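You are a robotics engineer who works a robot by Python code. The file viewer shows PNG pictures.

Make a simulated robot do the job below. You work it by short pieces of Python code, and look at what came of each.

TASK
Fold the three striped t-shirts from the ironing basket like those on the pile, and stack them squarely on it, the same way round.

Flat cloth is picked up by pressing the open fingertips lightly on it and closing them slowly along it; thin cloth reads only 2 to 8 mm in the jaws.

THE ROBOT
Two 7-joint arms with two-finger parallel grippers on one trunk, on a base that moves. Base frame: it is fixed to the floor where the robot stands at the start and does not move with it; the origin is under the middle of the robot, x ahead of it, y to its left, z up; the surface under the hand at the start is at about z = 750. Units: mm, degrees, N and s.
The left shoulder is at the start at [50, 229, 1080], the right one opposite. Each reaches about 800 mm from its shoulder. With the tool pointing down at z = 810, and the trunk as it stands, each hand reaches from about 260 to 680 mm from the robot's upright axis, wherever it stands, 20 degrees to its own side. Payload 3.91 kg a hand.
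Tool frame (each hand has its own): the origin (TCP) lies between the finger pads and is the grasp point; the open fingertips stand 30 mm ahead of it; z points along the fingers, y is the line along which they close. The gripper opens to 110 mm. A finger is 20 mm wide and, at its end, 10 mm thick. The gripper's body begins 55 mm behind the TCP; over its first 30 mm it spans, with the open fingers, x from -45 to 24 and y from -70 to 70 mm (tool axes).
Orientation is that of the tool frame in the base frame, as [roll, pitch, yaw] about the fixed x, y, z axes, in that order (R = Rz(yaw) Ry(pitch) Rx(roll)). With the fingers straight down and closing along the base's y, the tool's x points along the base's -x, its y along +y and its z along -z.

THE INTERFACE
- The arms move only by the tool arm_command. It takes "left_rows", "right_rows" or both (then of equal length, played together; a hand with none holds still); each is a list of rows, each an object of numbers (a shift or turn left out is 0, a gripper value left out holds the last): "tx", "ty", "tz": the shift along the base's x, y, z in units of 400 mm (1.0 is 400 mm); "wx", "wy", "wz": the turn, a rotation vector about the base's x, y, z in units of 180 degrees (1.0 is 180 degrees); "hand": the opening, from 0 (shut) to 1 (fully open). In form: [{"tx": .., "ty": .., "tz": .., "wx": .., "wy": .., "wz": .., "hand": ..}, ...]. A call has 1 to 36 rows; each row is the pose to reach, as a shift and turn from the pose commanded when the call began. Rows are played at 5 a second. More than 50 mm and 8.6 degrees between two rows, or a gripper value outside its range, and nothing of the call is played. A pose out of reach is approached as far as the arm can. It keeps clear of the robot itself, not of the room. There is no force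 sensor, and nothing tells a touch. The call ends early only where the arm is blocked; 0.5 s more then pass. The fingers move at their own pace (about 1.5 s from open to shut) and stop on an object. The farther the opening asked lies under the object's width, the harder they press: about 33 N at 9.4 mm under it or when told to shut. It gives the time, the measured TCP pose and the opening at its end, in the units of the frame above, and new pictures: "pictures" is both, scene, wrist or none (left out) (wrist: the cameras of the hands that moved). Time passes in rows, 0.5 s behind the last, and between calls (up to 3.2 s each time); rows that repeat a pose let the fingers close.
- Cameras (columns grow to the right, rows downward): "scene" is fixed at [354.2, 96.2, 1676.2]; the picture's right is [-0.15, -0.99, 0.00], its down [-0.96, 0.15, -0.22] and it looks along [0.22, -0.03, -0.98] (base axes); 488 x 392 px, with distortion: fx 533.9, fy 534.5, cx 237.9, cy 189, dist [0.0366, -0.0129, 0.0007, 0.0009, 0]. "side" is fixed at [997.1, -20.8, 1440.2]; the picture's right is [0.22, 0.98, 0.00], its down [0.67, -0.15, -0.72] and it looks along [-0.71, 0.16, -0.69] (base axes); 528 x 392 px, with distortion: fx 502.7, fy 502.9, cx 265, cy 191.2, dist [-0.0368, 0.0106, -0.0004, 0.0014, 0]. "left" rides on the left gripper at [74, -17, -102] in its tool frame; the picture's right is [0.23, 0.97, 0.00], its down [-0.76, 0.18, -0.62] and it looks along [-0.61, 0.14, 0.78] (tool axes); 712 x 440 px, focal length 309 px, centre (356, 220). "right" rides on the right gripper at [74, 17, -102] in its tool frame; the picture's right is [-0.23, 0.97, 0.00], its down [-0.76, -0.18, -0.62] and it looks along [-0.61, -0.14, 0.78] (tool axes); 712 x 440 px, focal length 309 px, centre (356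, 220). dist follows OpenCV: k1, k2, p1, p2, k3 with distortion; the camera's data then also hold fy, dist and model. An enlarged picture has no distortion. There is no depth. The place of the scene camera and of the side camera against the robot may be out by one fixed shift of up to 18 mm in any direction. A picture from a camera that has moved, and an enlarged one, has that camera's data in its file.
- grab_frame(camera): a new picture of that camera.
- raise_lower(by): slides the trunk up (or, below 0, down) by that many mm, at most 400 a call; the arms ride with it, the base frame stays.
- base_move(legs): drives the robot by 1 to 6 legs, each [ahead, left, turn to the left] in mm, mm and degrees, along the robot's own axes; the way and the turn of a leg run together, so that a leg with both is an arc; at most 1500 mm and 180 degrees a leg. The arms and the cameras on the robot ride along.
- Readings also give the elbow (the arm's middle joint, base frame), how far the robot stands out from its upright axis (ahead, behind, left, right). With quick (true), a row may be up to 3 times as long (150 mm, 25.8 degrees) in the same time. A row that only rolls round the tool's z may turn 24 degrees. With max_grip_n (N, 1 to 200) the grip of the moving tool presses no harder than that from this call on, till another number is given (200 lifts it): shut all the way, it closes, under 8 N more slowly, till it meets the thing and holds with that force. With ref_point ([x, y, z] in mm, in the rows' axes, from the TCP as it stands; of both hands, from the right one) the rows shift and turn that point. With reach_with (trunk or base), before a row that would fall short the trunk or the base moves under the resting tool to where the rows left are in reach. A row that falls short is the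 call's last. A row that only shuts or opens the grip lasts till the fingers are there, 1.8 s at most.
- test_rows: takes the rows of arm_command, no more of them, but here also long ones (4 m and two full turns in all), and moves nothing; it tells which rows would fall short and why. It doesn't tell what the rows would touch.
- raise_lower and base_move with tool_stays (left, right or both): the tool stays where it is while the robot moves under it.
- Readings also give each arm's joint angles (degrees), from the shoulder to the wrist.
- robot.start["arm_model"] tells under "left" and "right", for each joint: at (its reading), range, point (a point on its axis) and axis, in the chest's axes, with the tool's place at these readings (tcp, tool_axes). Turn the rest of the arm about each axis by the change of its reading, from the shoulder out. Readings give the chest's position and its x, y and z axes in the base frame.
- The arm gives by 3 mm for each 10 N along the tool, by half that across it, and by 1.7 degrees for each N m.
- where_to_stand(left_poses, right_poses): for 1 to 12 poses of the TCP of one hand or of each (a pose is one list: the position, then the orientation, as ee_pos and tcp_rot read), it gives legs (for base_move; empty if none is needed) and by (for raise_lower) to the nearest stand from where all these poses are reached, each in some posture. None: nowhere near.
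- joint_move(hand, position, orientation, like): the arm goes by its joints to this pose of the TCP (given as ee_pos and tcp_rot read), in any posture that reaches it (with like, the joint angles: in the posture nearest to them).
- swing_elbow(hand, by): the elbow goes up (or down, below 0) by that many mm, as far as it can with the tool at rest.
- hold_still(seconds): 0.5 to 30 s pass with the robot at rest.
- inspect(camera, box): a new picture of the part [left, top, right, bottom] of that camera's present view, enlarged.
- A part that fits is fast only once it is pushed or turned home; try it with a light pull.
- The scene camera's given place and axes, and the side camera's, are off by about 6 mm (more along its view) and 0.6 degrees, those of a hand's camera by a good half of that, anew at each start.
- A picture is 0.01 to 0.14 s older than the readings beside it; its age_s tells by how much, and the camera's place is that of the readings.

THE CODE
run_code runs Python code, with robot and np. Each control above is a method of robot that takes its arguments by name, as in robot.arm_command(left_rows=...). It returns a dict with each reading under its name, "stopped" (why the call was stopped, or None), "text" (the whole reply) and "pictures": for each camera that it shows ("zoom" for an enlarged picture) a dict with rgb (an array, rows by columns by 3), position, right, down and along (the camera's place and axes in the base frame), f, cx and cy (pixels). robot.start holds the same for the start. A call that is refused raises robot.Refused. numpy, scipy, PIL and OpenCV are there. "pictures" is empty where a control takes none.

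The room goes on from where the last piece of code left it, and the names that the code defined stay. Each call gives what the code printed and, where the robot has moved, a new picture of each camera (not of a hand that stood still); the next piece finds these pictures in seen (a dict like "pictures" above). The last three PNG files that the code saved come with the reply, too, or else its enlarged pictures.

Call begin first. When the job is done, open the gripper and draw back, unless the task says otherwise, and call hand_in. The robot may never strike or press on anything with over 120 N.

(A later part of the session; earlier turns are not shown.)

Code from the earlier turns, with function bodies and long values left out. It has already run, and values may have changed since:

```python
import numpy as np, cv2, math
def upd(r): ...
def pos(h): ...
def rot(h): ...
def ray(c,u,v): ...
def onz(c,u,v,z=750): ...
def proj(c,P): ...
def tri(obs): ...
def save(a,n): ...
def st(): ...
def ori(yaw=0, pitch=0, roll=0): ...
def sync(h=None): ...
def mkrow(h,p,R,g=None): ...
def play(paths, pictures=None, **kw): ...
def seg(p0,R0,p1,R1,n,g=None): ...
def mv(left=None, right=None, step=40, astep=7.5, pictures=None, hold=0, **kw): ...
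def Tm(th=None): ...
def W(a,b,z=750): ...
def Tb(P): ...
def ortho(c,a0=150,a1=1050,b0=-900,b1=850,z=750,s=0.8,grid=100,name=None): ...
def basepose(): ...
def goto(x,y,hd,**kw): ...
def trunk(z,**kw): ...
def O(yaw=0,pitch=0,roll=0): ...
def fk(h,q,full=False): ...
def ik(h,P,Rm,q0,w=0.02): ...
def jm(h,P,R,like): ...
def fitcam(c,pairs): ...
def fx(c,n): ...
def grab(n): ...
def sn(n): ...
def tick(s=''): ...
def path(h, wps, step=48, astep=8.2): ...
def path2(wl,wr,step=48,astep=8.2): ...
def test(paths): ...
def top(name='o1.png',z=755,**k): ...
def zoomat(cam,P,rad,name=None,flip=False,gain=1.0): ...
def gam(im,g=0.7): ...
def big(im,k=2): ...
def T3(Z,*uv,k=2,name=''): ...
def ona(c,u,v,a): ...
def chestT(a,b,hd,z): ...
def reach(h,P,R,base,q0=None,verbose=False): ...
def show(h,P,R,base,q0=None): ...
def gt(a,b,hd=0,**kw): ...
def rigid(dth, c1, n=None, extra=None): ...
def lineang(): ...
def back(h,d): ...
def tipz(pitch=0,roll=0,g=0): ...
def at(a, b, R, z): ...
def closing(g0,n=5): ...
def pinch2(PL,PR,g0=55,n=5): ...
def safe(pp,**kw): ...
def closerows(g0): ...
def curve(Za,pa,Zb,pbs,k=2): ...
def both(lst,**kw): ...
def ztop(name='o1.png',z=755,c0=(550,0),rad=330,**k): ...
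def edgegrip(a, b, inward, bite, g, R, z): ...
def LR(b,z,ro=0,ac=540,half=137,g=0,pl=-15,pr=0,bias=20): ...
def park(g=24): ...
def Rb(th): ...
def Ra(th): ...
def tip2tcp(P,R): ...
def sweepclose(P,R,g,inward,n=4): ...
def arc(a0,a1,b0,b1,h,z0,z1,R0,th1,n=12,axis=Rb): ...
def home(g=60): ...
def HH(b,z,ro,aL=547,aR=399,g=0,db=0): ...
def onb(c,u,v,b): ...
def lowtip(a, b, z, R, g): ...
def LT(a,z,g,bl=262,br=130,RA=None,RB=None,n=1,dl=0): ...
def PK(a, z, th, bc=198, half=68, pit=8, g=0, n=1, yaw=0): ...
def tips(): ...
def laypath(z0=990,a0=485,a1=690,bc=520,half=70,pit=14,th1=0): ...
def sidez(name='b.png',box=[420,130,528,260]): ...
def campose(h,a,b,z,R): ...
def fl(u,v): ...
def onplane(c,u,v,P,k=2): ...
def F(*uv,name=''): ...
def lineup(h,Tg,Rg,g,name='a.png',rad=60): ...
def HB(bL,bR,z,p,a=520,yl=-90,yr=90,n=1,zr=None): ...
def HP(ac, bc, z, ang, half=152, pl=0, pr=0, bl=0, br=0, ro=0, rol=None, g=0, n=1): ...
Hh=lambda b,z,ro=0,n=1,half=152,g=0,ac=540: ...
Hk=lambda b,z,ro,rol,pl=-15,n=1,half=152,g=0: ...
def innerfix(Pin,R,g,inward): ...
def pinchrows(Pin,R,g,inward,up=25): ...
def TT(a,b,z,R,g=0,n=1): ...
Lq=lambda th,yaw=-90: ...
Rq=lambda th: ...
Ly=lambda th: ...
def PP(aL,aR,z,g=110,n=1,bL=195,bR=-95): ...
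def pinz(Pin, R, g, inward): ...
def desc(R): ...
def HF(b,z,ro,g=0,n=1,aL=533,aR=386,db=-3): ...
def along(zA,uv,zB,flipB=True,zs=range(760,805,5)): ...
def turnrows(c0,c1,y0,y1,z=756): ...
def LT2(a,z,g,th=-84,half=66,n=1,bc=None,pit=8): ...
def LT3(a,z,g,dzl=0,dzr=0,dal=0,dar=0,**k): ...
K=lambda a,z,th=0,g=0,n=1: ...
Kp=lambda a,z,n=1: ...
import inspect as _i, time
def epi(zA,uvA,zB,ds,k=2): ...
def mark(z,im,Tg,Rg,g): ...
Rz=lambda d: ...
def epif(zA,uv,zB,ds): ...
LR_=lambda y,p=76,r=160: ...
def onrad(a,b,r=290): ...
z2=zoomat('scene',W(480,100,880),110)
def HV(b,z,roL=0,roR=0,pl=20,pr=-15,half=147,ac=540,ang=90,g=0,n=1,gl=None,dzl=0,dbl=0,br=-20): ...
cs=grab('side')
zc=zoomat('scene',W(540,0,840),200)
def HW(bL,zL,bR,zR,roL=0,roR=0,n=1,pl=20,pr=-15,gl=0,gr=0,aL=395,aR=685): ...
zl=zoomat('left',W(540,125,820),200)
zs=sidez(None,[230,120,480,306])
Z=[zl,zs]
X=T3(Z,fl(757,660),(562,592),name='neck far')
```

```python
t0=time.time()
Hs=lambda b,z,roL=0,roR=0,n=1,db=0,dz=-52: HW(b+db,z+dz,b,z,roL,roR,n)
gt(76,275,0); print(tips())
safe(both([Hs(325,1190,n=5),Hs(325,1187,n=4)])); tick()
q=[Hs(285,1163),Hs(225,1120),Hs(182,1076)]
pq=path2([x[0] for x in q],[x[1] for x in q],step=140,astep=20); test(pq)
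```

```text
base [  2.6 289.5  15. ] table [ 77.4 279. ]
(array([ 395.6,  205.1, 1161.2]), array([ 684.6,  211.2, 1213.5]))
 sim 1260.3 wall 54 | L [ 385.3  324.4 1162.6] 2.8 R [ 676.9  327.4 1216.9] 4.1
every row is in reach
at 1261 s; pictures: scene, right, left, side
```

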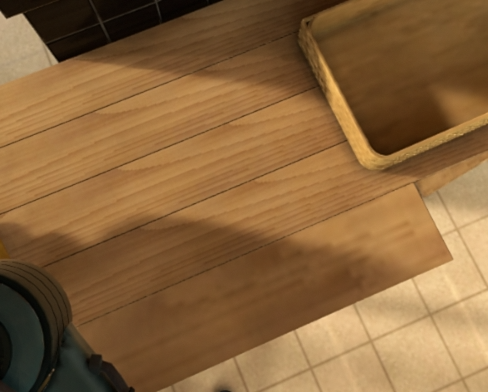

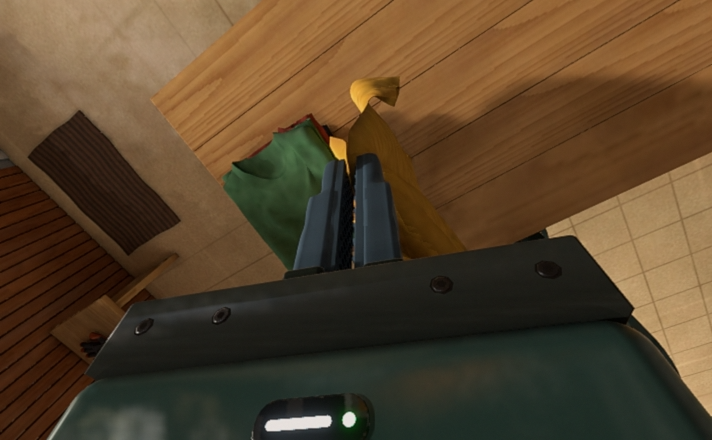

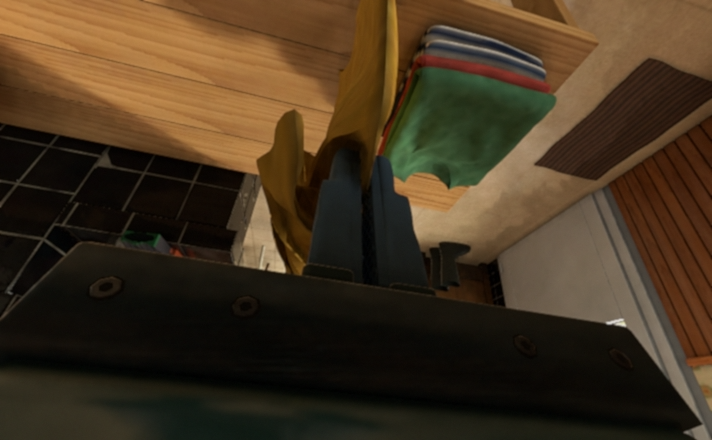

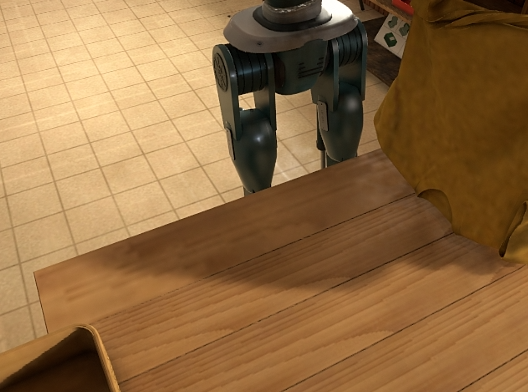

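```python
t0=time.time()
safe(pq,quick=True); print(tips()); tick()
z3=zoomat('side',W(540,270,800),230); save(big(gam(z3['rgb'],0.6),2),'a.png')
```

```text
(array([ 397.5,  185.5, 1024.9]), array([ 682.1,  182.1, 1077.3]))
 sim 1266.6 wall 44 | L [ 387.3  185.4 1053.1] 2.8 R [ 674.8  184.7 1106.3] 4.1
at 1267 s; pictures: scene, right, left, side, a.png
```

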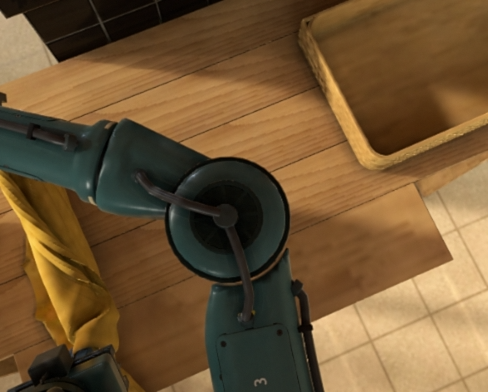

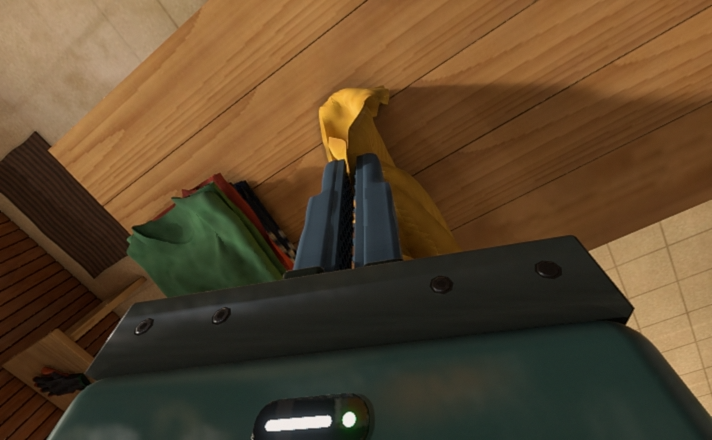

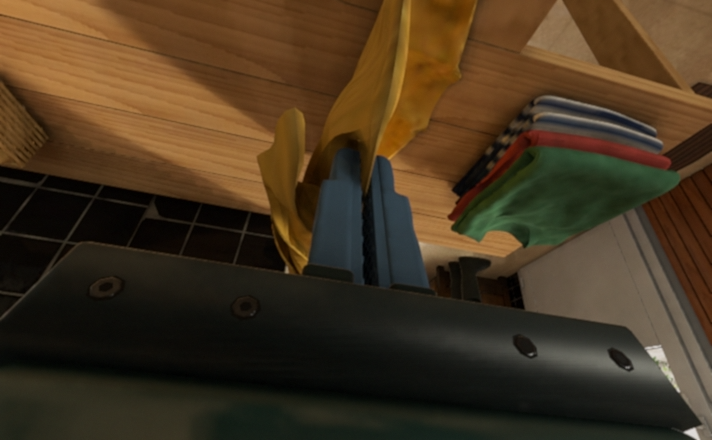

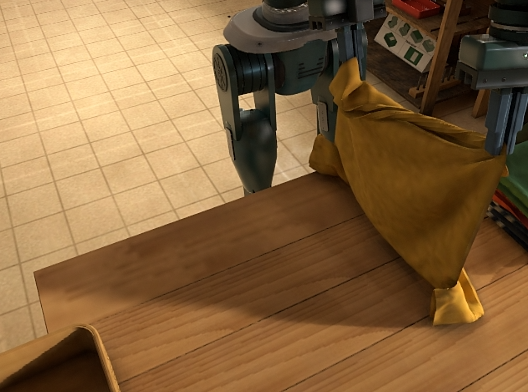

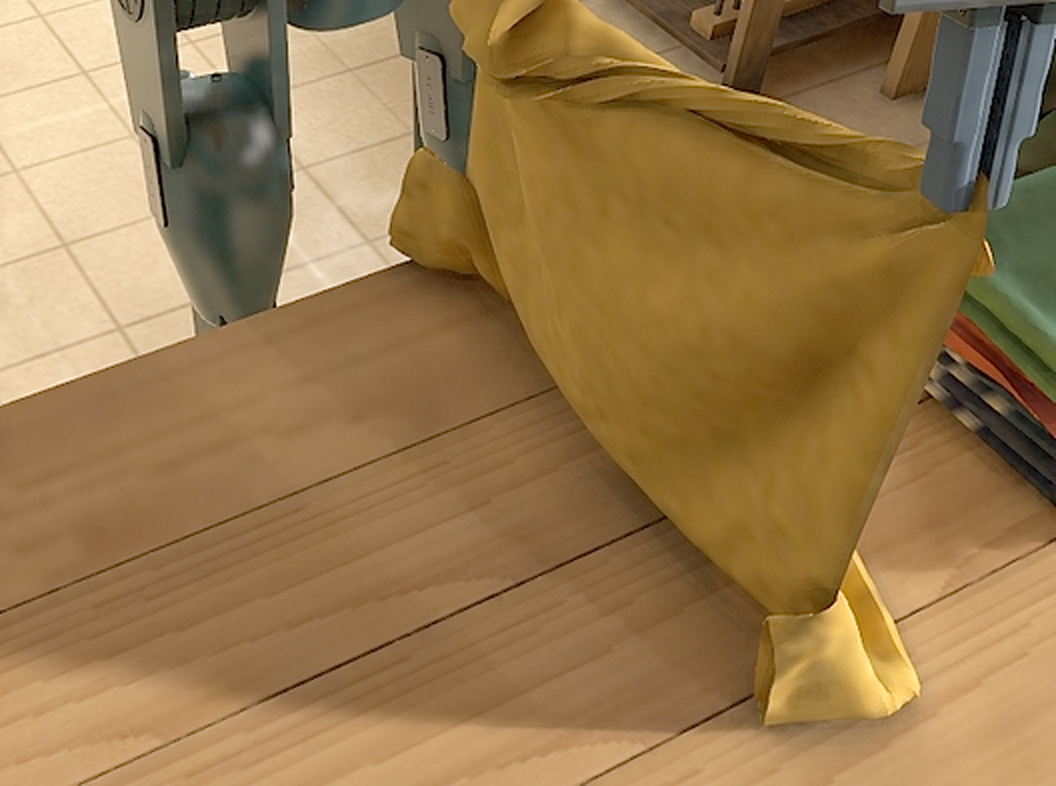

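```python
t0=time.time()
gt(76,125,0,tool_stays='both'); print(tips()); tick()
safe(both([Hs(130,1026,2,4),Hs(85,983,4,8,db=4),Hs(62,960,5,10,db=6,dz=-50)])); print(tips()); tick()
gt(76,5,0,tool_stays='both'); trunk(1200,tool_stays='both'); print(tips()); tick()
```

```text
base [ 37.3 138.1  15.2] table [ 71.8 123.7]
(array([ 397.1,  185.4, 1024.4]), array([ 682.6,  181.2, 1076.1]))
 sim 1271.6 wall 38 | L [ 386.9  185.4 1052.6] 2.8 R [ 675.3  183.8 1105.1] 4.1
(array([395. ,  71.4, 909.1]), array([683.3,  62.3, 959.5]))
 sim 1274.0 wall 60 | L [384.7  68.9 937.2] 2.8 R [676.1  60.  988.5] 4.1
base [70.6 29.2 14.6] table [75.8  9.9]
(array([395.9,  72.8, 908.6]), array([683.9,  63.7, 962.7]))
 sim 1279.2 wall 101 | L [385.7  70.4 936.7] 2.8 R [676.7  61.3 991.7] 4.1
at 1279 s; pictures: scene, right, left, side
```

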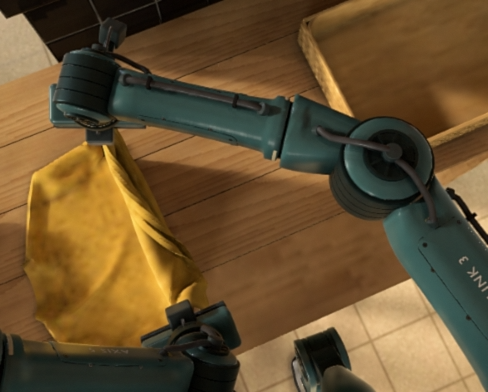

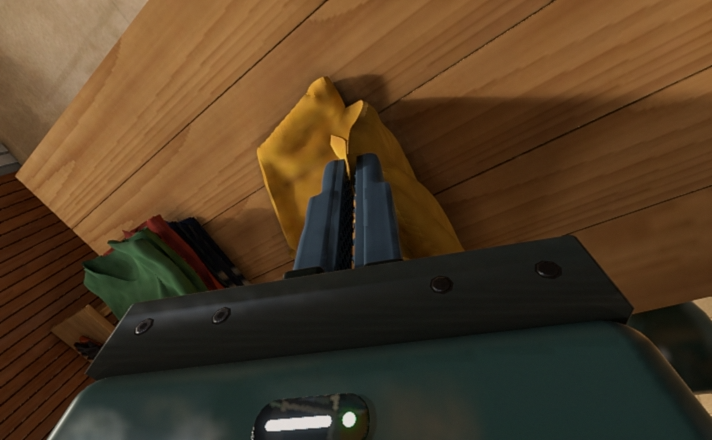

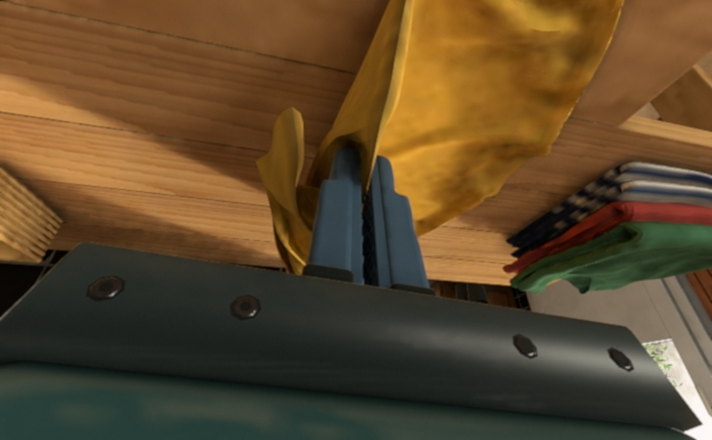

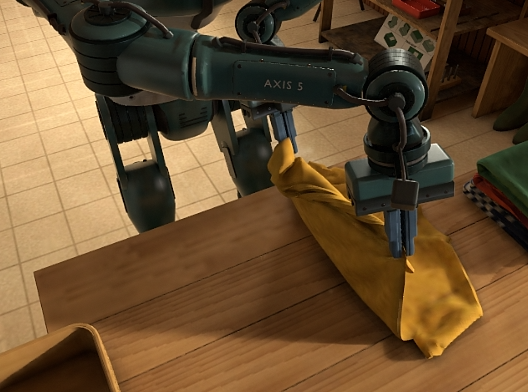

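```python
t0=time.time()
safe(both([HW(20,865,5,908,5,14),HW(-15,835,-40,862,4,18)])); 
gt(76,-85,0,tool_stays='both'); print(tips()); tick()
top(a0=250,a1=850,b0=-250,b1=380,s=1.6)
z3=zoomat('side',W(500,-30,790),200); save(big(gam(z3['rgb'],0.6),2),'a.png')
```

```text
base [ 99.  -63.6  15. ] table [ 79.2 -87.1]
(array([393.9, -12.6, 834.9]), array([680. , -37.2, 865.2]))
 sim 1283.8 wall 36 | L [383.6 -14.6 863. ] 2.8 R [672.6 -43.7 893.5] 4.1
at 1284 s; pictures: scene, right, left, side, o1.png, a.png
```

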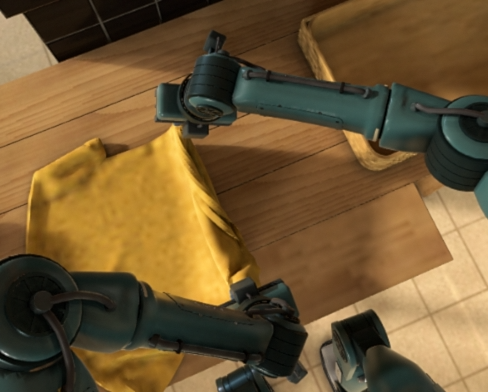

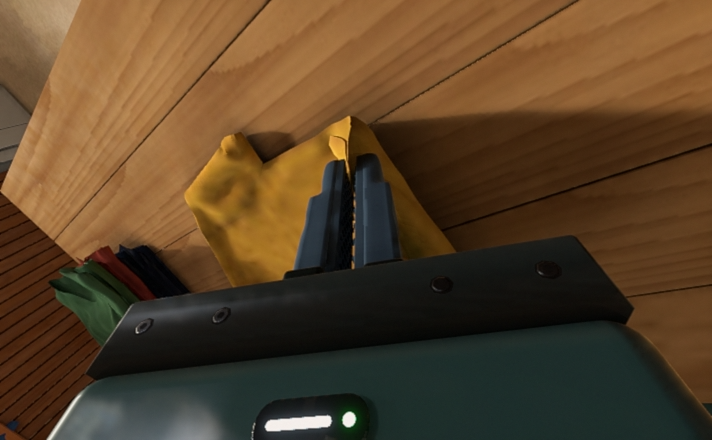

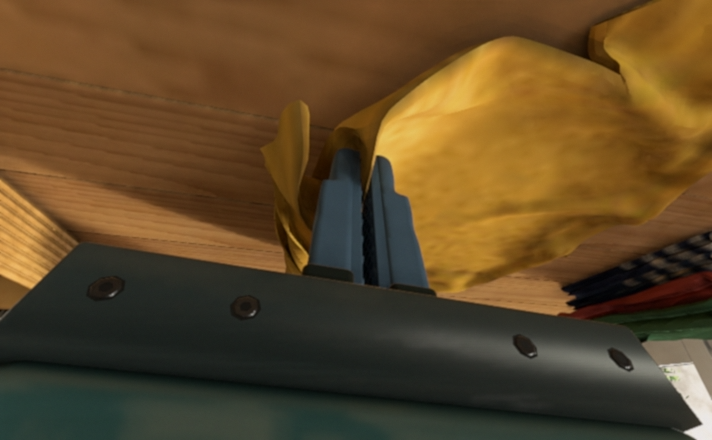

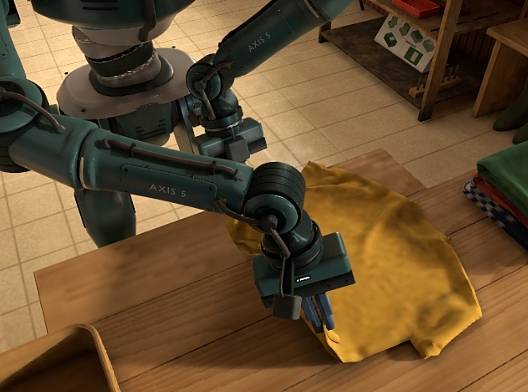

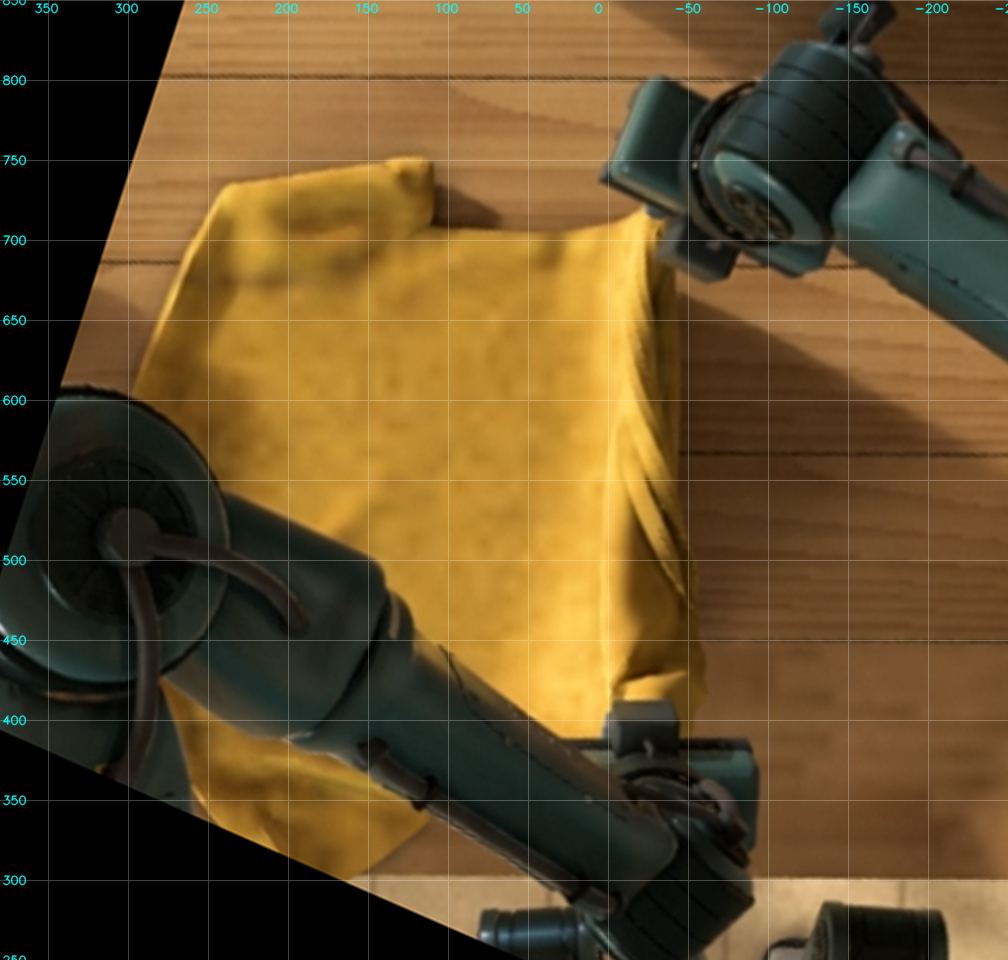

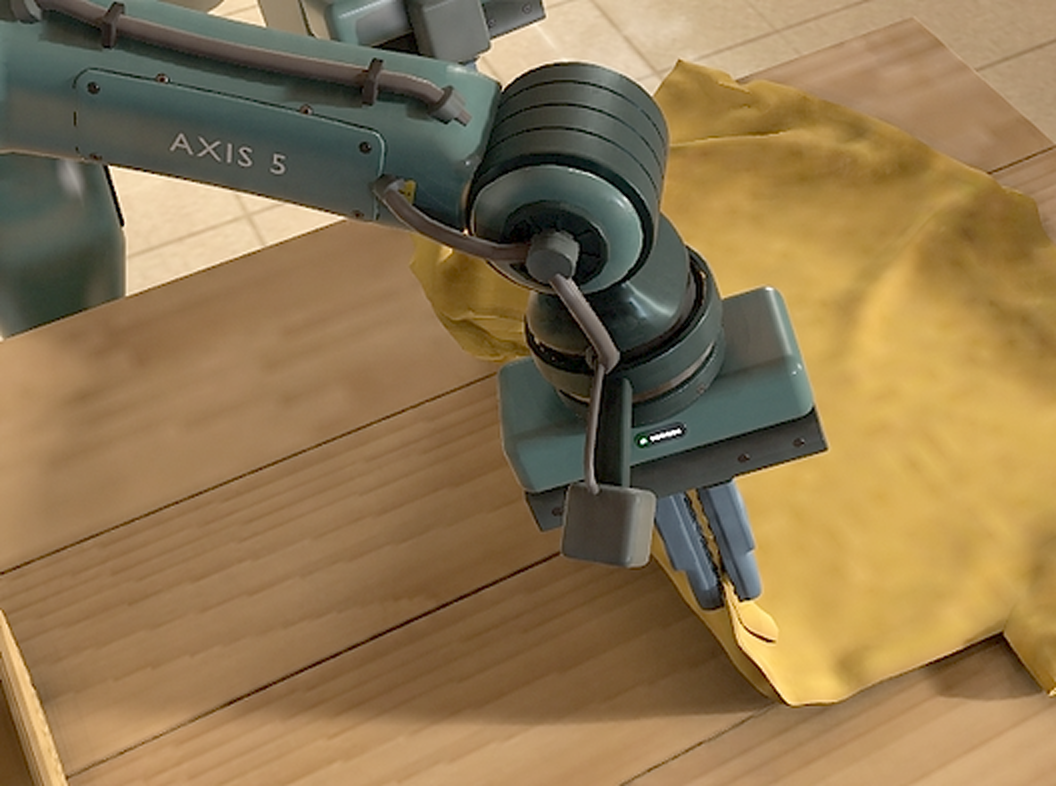

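```python
t0=time.time()
safe(both([HW(-42,820,-75,822,2,24),HW(-58,812,-100,790,0,28),HW(-64,810,-116,770,-4,30,n=2)])); print(tips()); tick()
z1=zoomat('left',W(405,-90,780),60); save(big(gam(z1['rgb'][::-1,::-1],0.6),2),'a.png')
z3=zoomat('side',W(500,-90,780),160); save(big(gam(z3['rgb'],0.6),2),'b.png')
```

```text
(array([394.5, -62.9, 810.3]), array([ 683.6, -116.1,  770. ]))
 sim 1285.9 wall 12 | L [384.2 -61.  838.4] 2.8 R [ 676.2 -128.3  796.4] 4.1
at 1286 s; pictures: scene, right, left, side, a.png, b.png
```

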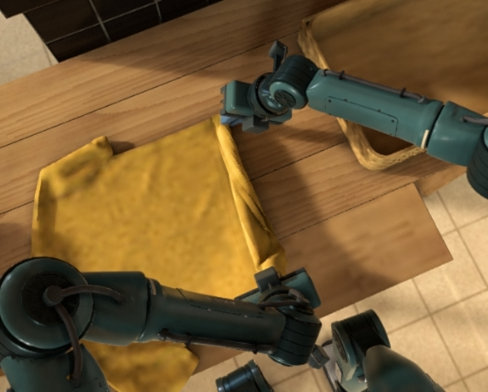

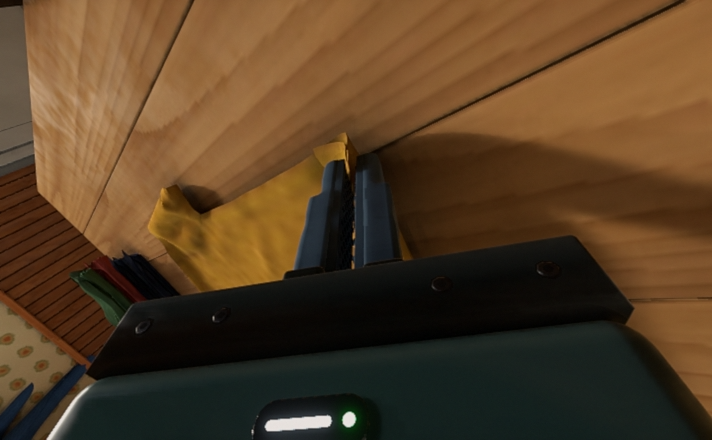

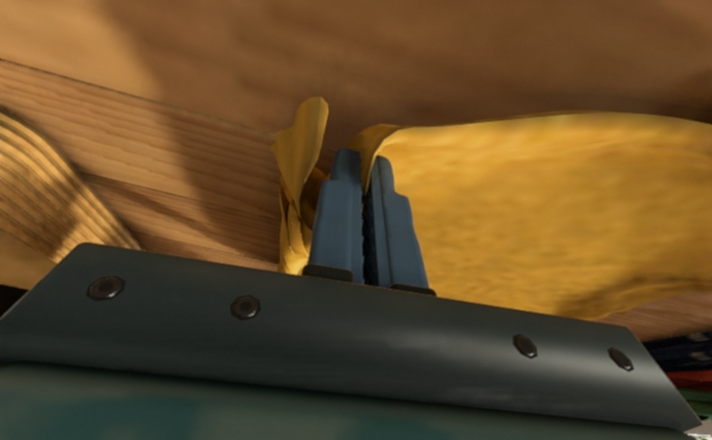

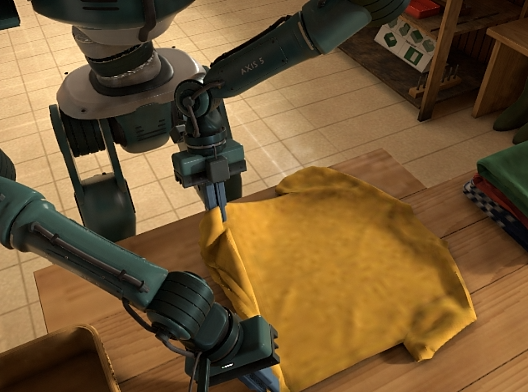

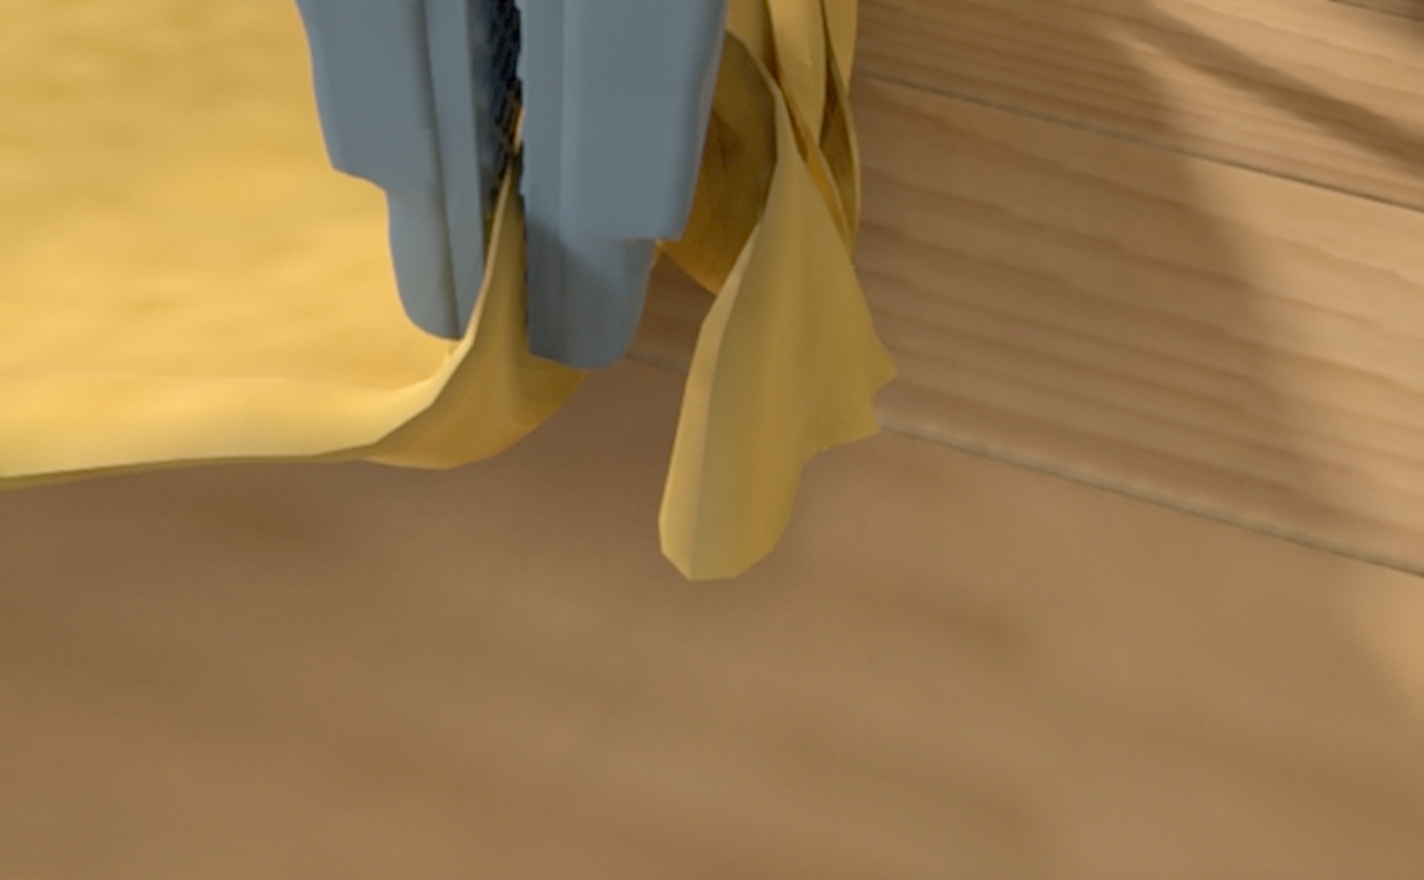

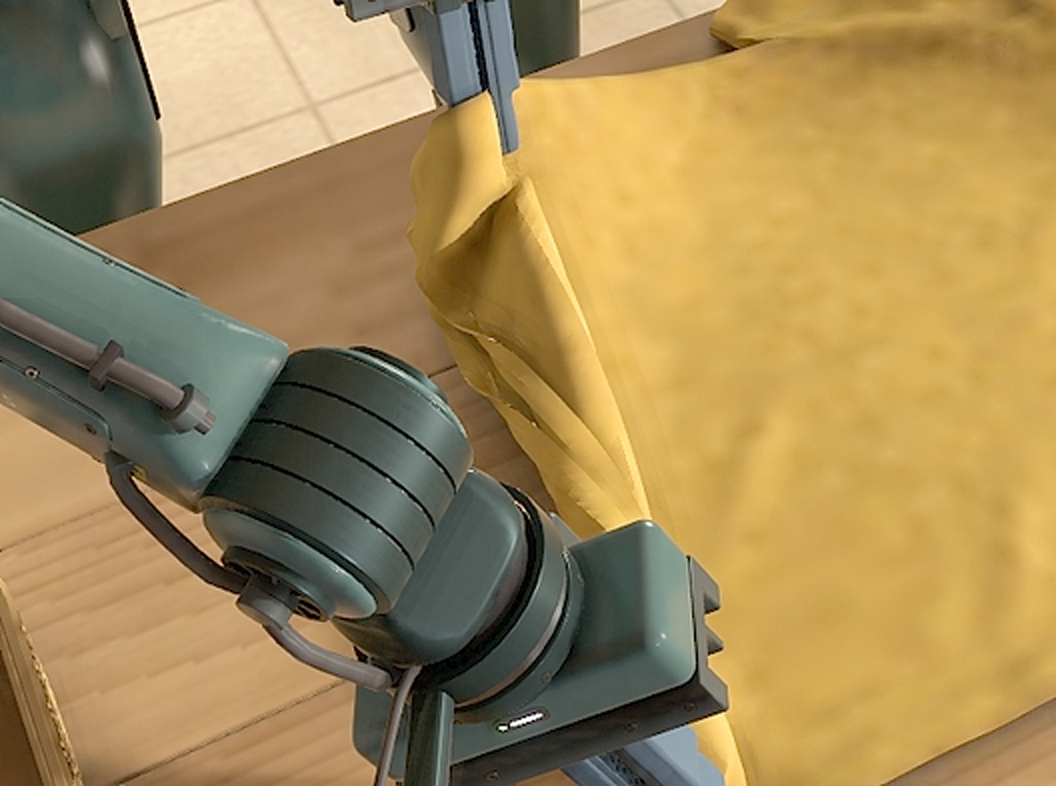

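```python
t0=time.time()
RF=Ra(30)*O(160,-15)
wr=[TT(685,-118,771,RF,14),TT(687,-126,773,RF,26),TT(692,-142,782,RF,28),TT(692,-160,820,Ra(20)*O(150,-12),36),TT(640,-200,900,Ra(5)*O(115,0),60)]
pp={'right':path('right',wr)}; test(pp); safe(pp); tick()
top(a0=300,a1=850,b0=-250,b1=330,s=1.7)
z1=zoomat('right',W(690,-110,760),90); save(big(gam(z1['rgb'][::-1,::-1],0.6),2),'a.png')
```

```text
every row is in reach
 sim 1288.9 wall 18 | L [383.8 -61.2 838.5] 2.8 R [ 637.4 -202.9  930.8] 60.3
at 1289 s; pictures: scene, right, side, o1.png, a.png
```

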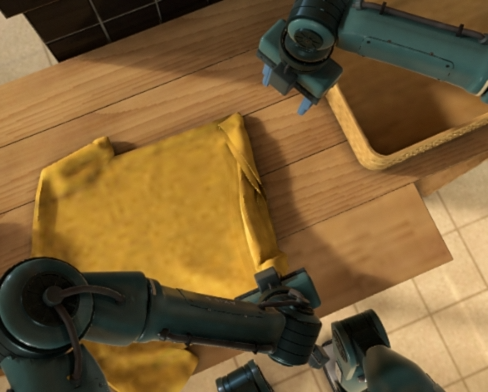

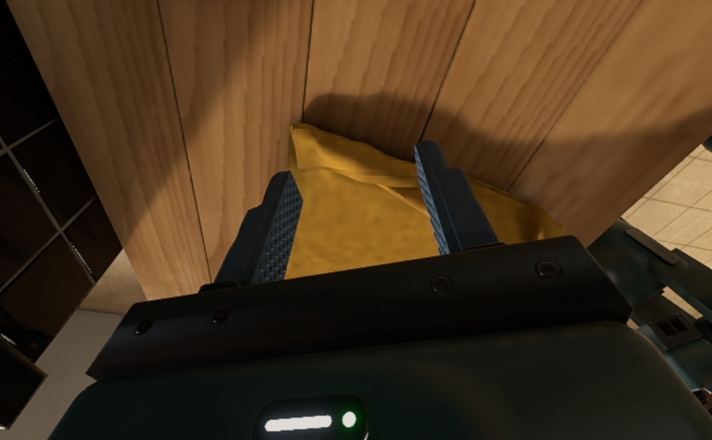

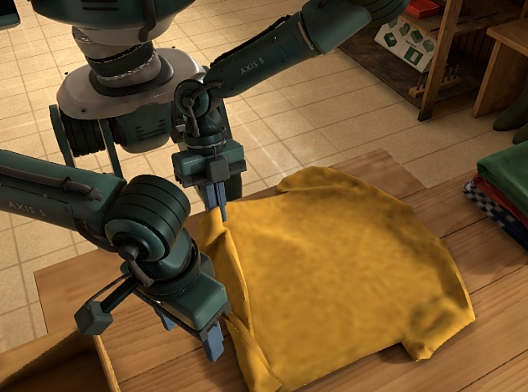

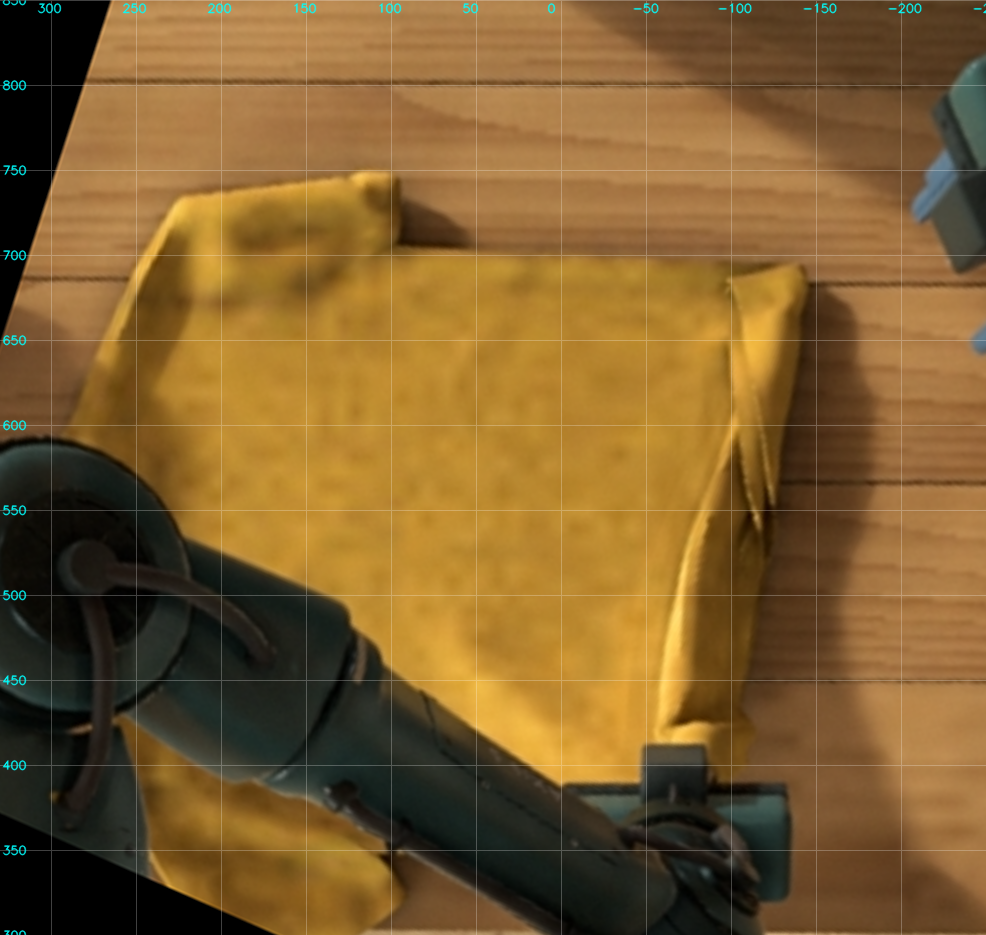

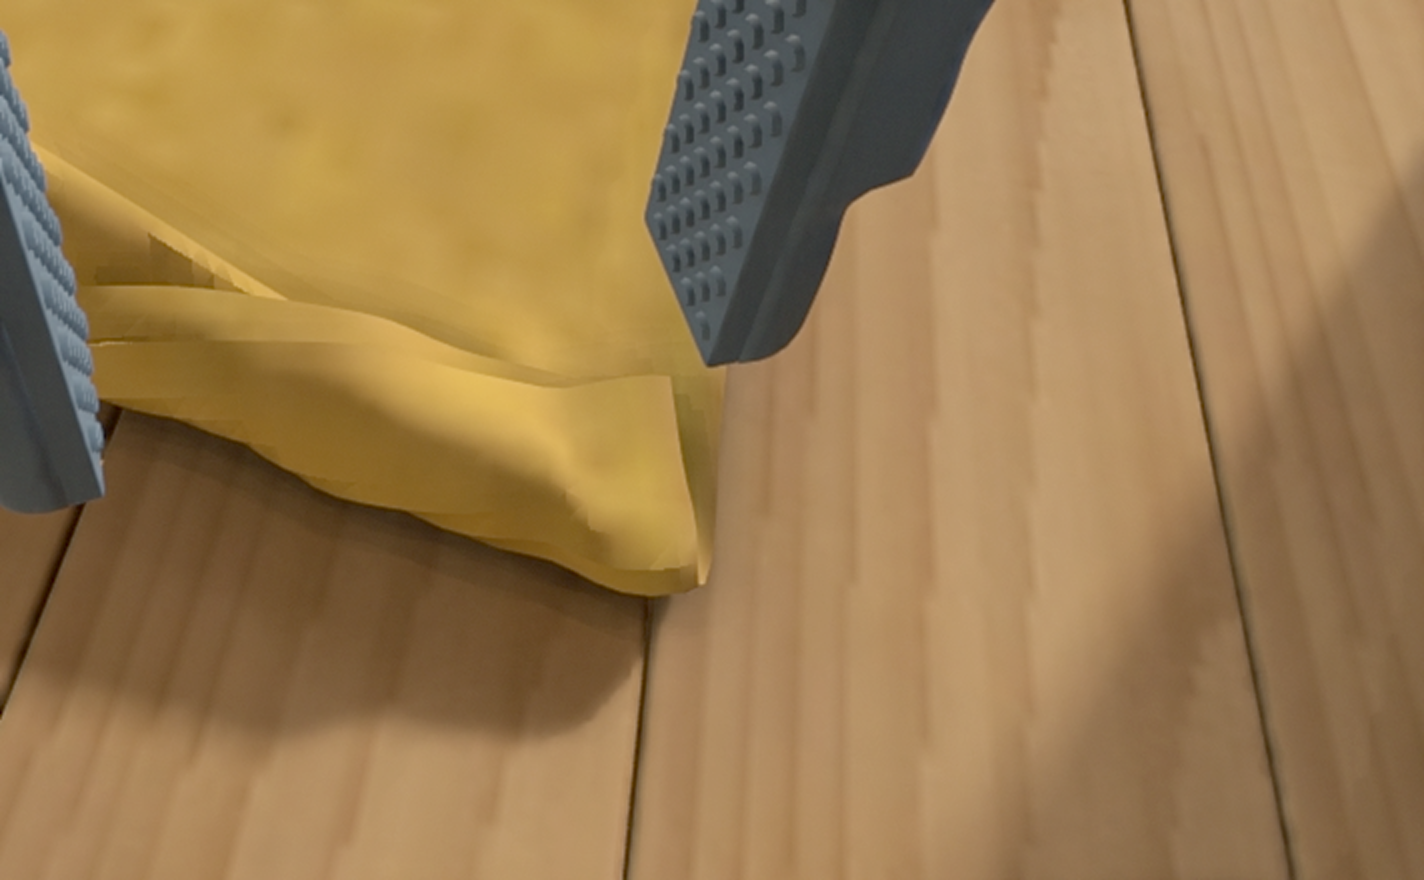

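```python
t0=time.time()
RN=lambda ro: Ra(ro)*O(0,20)
wl=[TT(395,-62,800,RN(-2)),TT(395,-52,790,RN(2)),TT(395,-36,781,RN(8)),TT(395,-18,774,RN(15),0,2)]
pp={'left':path('left',wl)}; test(pp); safe(pp); tick()
z1=zoomat('left',W(405,-50,770),70); save(big(gam(z1['rgb'][::-1,::-1],0.6),2),'a.png')
z3=zoomat('side',W(420,-60,770),90); save(big(gam(z3['rgb'],0.6),2),'b.png')
```

```text
every row is in reach
 sim 1290.5 wall 14 | L [383.7 -24.1 803.8] 2.8 R [ 637.2 -202.3  930.4] 60.3
at 1291 s; pictures: scene, left, side, a.png, b.png
```

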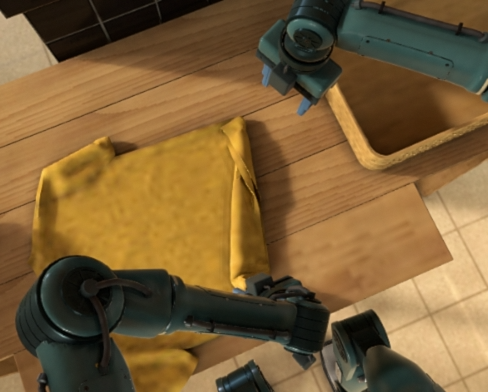

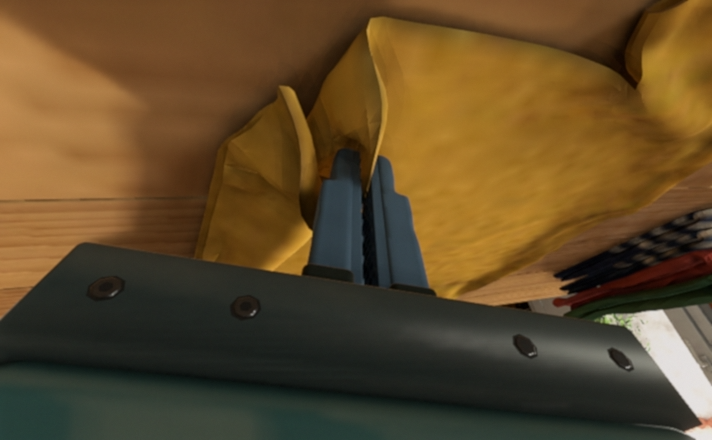

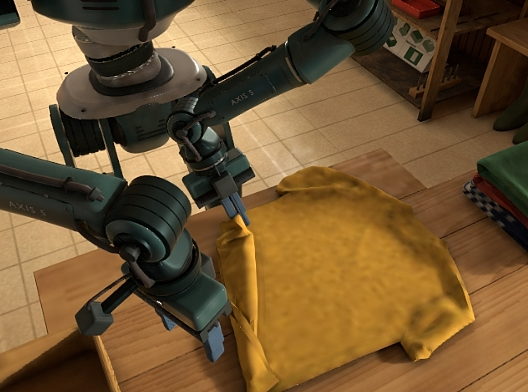

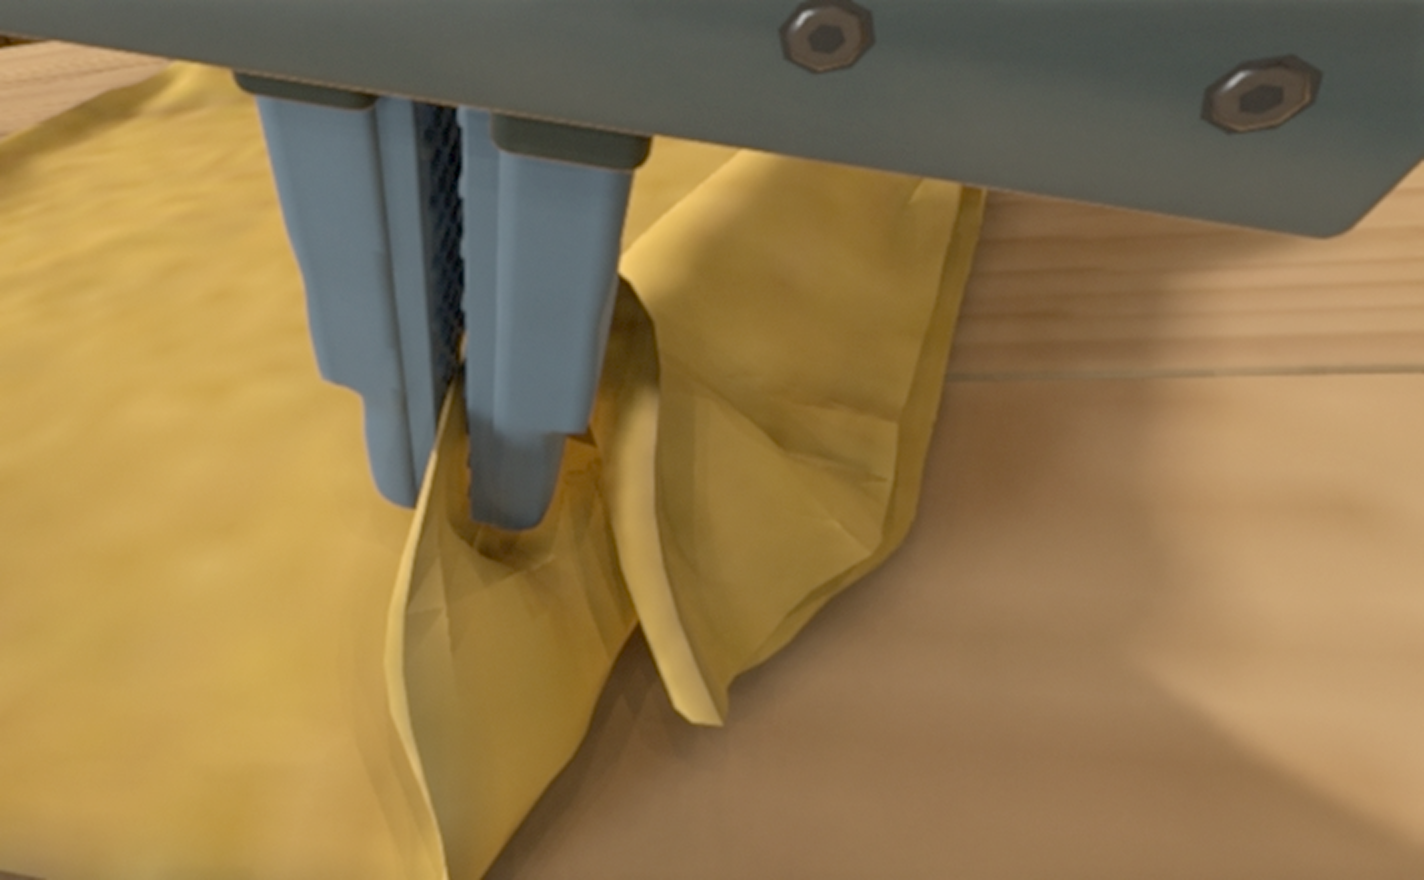

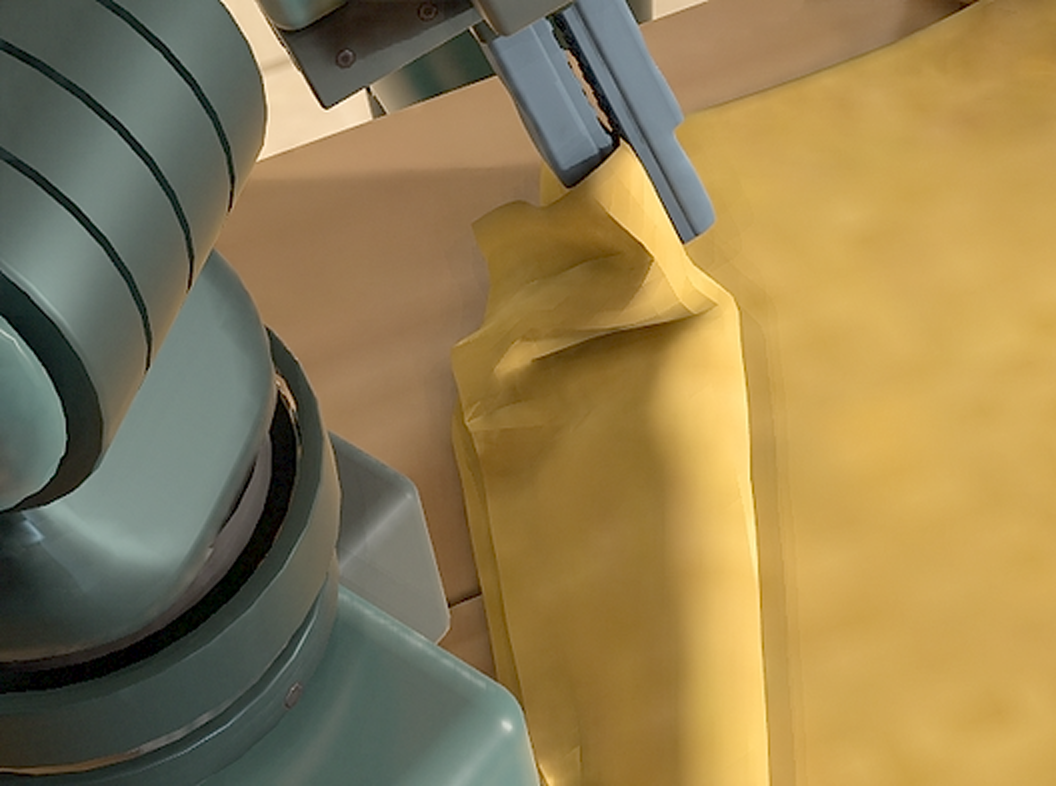

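```python
t0=time.time()
wl=[TT(395,-18,774,RN(15),14),TT(390,-18,776,RN(15),22),TT(365,-22,786,RN(12),22),TT(345,-25,810,RN(8),24),TT(340,-10,870,RN(0),40),TT(360,120,980,O(-20,5),60)]
pp={'left':path('left',wl)}; test(pp); safe(pp)
gt(-30,-60,0)
pp=both([(TT(300,300,1030,O(-45,0),60),TT(380,-380,1000,O(50,0),60))]); safe(pp); tick()
top(a0=270,a1=850,b0=-250,b1=330,s=1.7)
z3=zoomat('side',W(530,-80,770),190); save(big(gam(z3['rgb'],0.6),2),'b.png')
z2=zoomat('scene',W(400,-70,760),70); save(big(gam(z2['rgb'],0.6),2),'a.png')
```

```text
left hand would fall short: row 7, 8, 9, 10 (row 7: joint 4 at its end (1 is at the shoulder); short by 27.0 mm and 4.0 degrees; the last pose is in reach with the trunk moved by -100.0 mm; with reach_with the robot looks for a place from which the rows are in reach)
Traceback (most recent call last):
  File "code282", line 3, in <module>
    pp={'left':path('left',wl)}; test(pp); safe(pp)
                                           ~~~~^^^^
  File "code52", line 6, in safe
    if 'short' in tx: raise RuntimeError('NOT PLAYED: '+tx)
                      ^^^^^^^^^^^^^^^^^^^^^^^^^^^^^^^^^^^^^
RuntimeError: NOT PLAYED: left hand would fall short: row 7, 8, 9, 10 (row 7: joint 4 at its end (1 is at the shoulder); short by 27.0 mm and 4.0 degrees; the last pose is in reach with the trunk moved by -100.0 mm; with reach_with the robot looks for a place from which the rows are in reach)
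at 1291 s; pictures: scene, side
```

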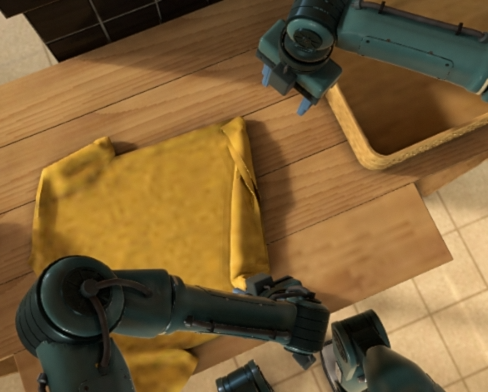

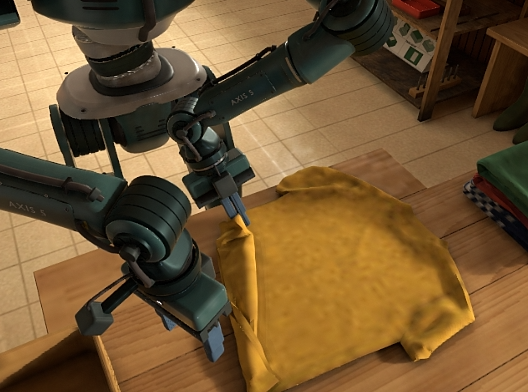

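```python
t0=time.time()
wl=[TT(395,-18,774,RN(15),14),TT(390,-18,776,RN(15),22),TT(368,-22,786,RN(12),22),TT(355,-25,812,RN(8),24),TT(360,-20,860,Ra(0)*O(0,10),40)]
pp={'left':path('left',wl)}; safe(pp)
gt(-30,-60,0)
pp=both([(TT(330,120,930,O(-25,5),60),TT(470,-260,950,O(85,0),60)),(TT(330,330,1030,O(-45,0),60),TT(380,-380,1000,O(50,0),60))]); safe(pp); tick()
top(a0=270,a1=850,b0=-250,b1=330,s=1.7)
z3=zoomat('side',W(530,-80,770),190); save(big(gam(z3['rgb'],0.6),2),'b.png')
z2=zoomat('scene',W(400,-70,760),70); save(big(gam(z2['rgb'],0.6),2),'a.png')
```

```text
base [ -7.2 -63.4  15.2] table [-23.4 -59.4]
 sim 1296.3 wall 17 | L [ 328.8  330.3 1063.4] 59.4 R [ 379.8 -382.6 1030.7] 60.3
at 1296 s; pictures: scene, right, left, side, o1.png, b.png, a.png
```

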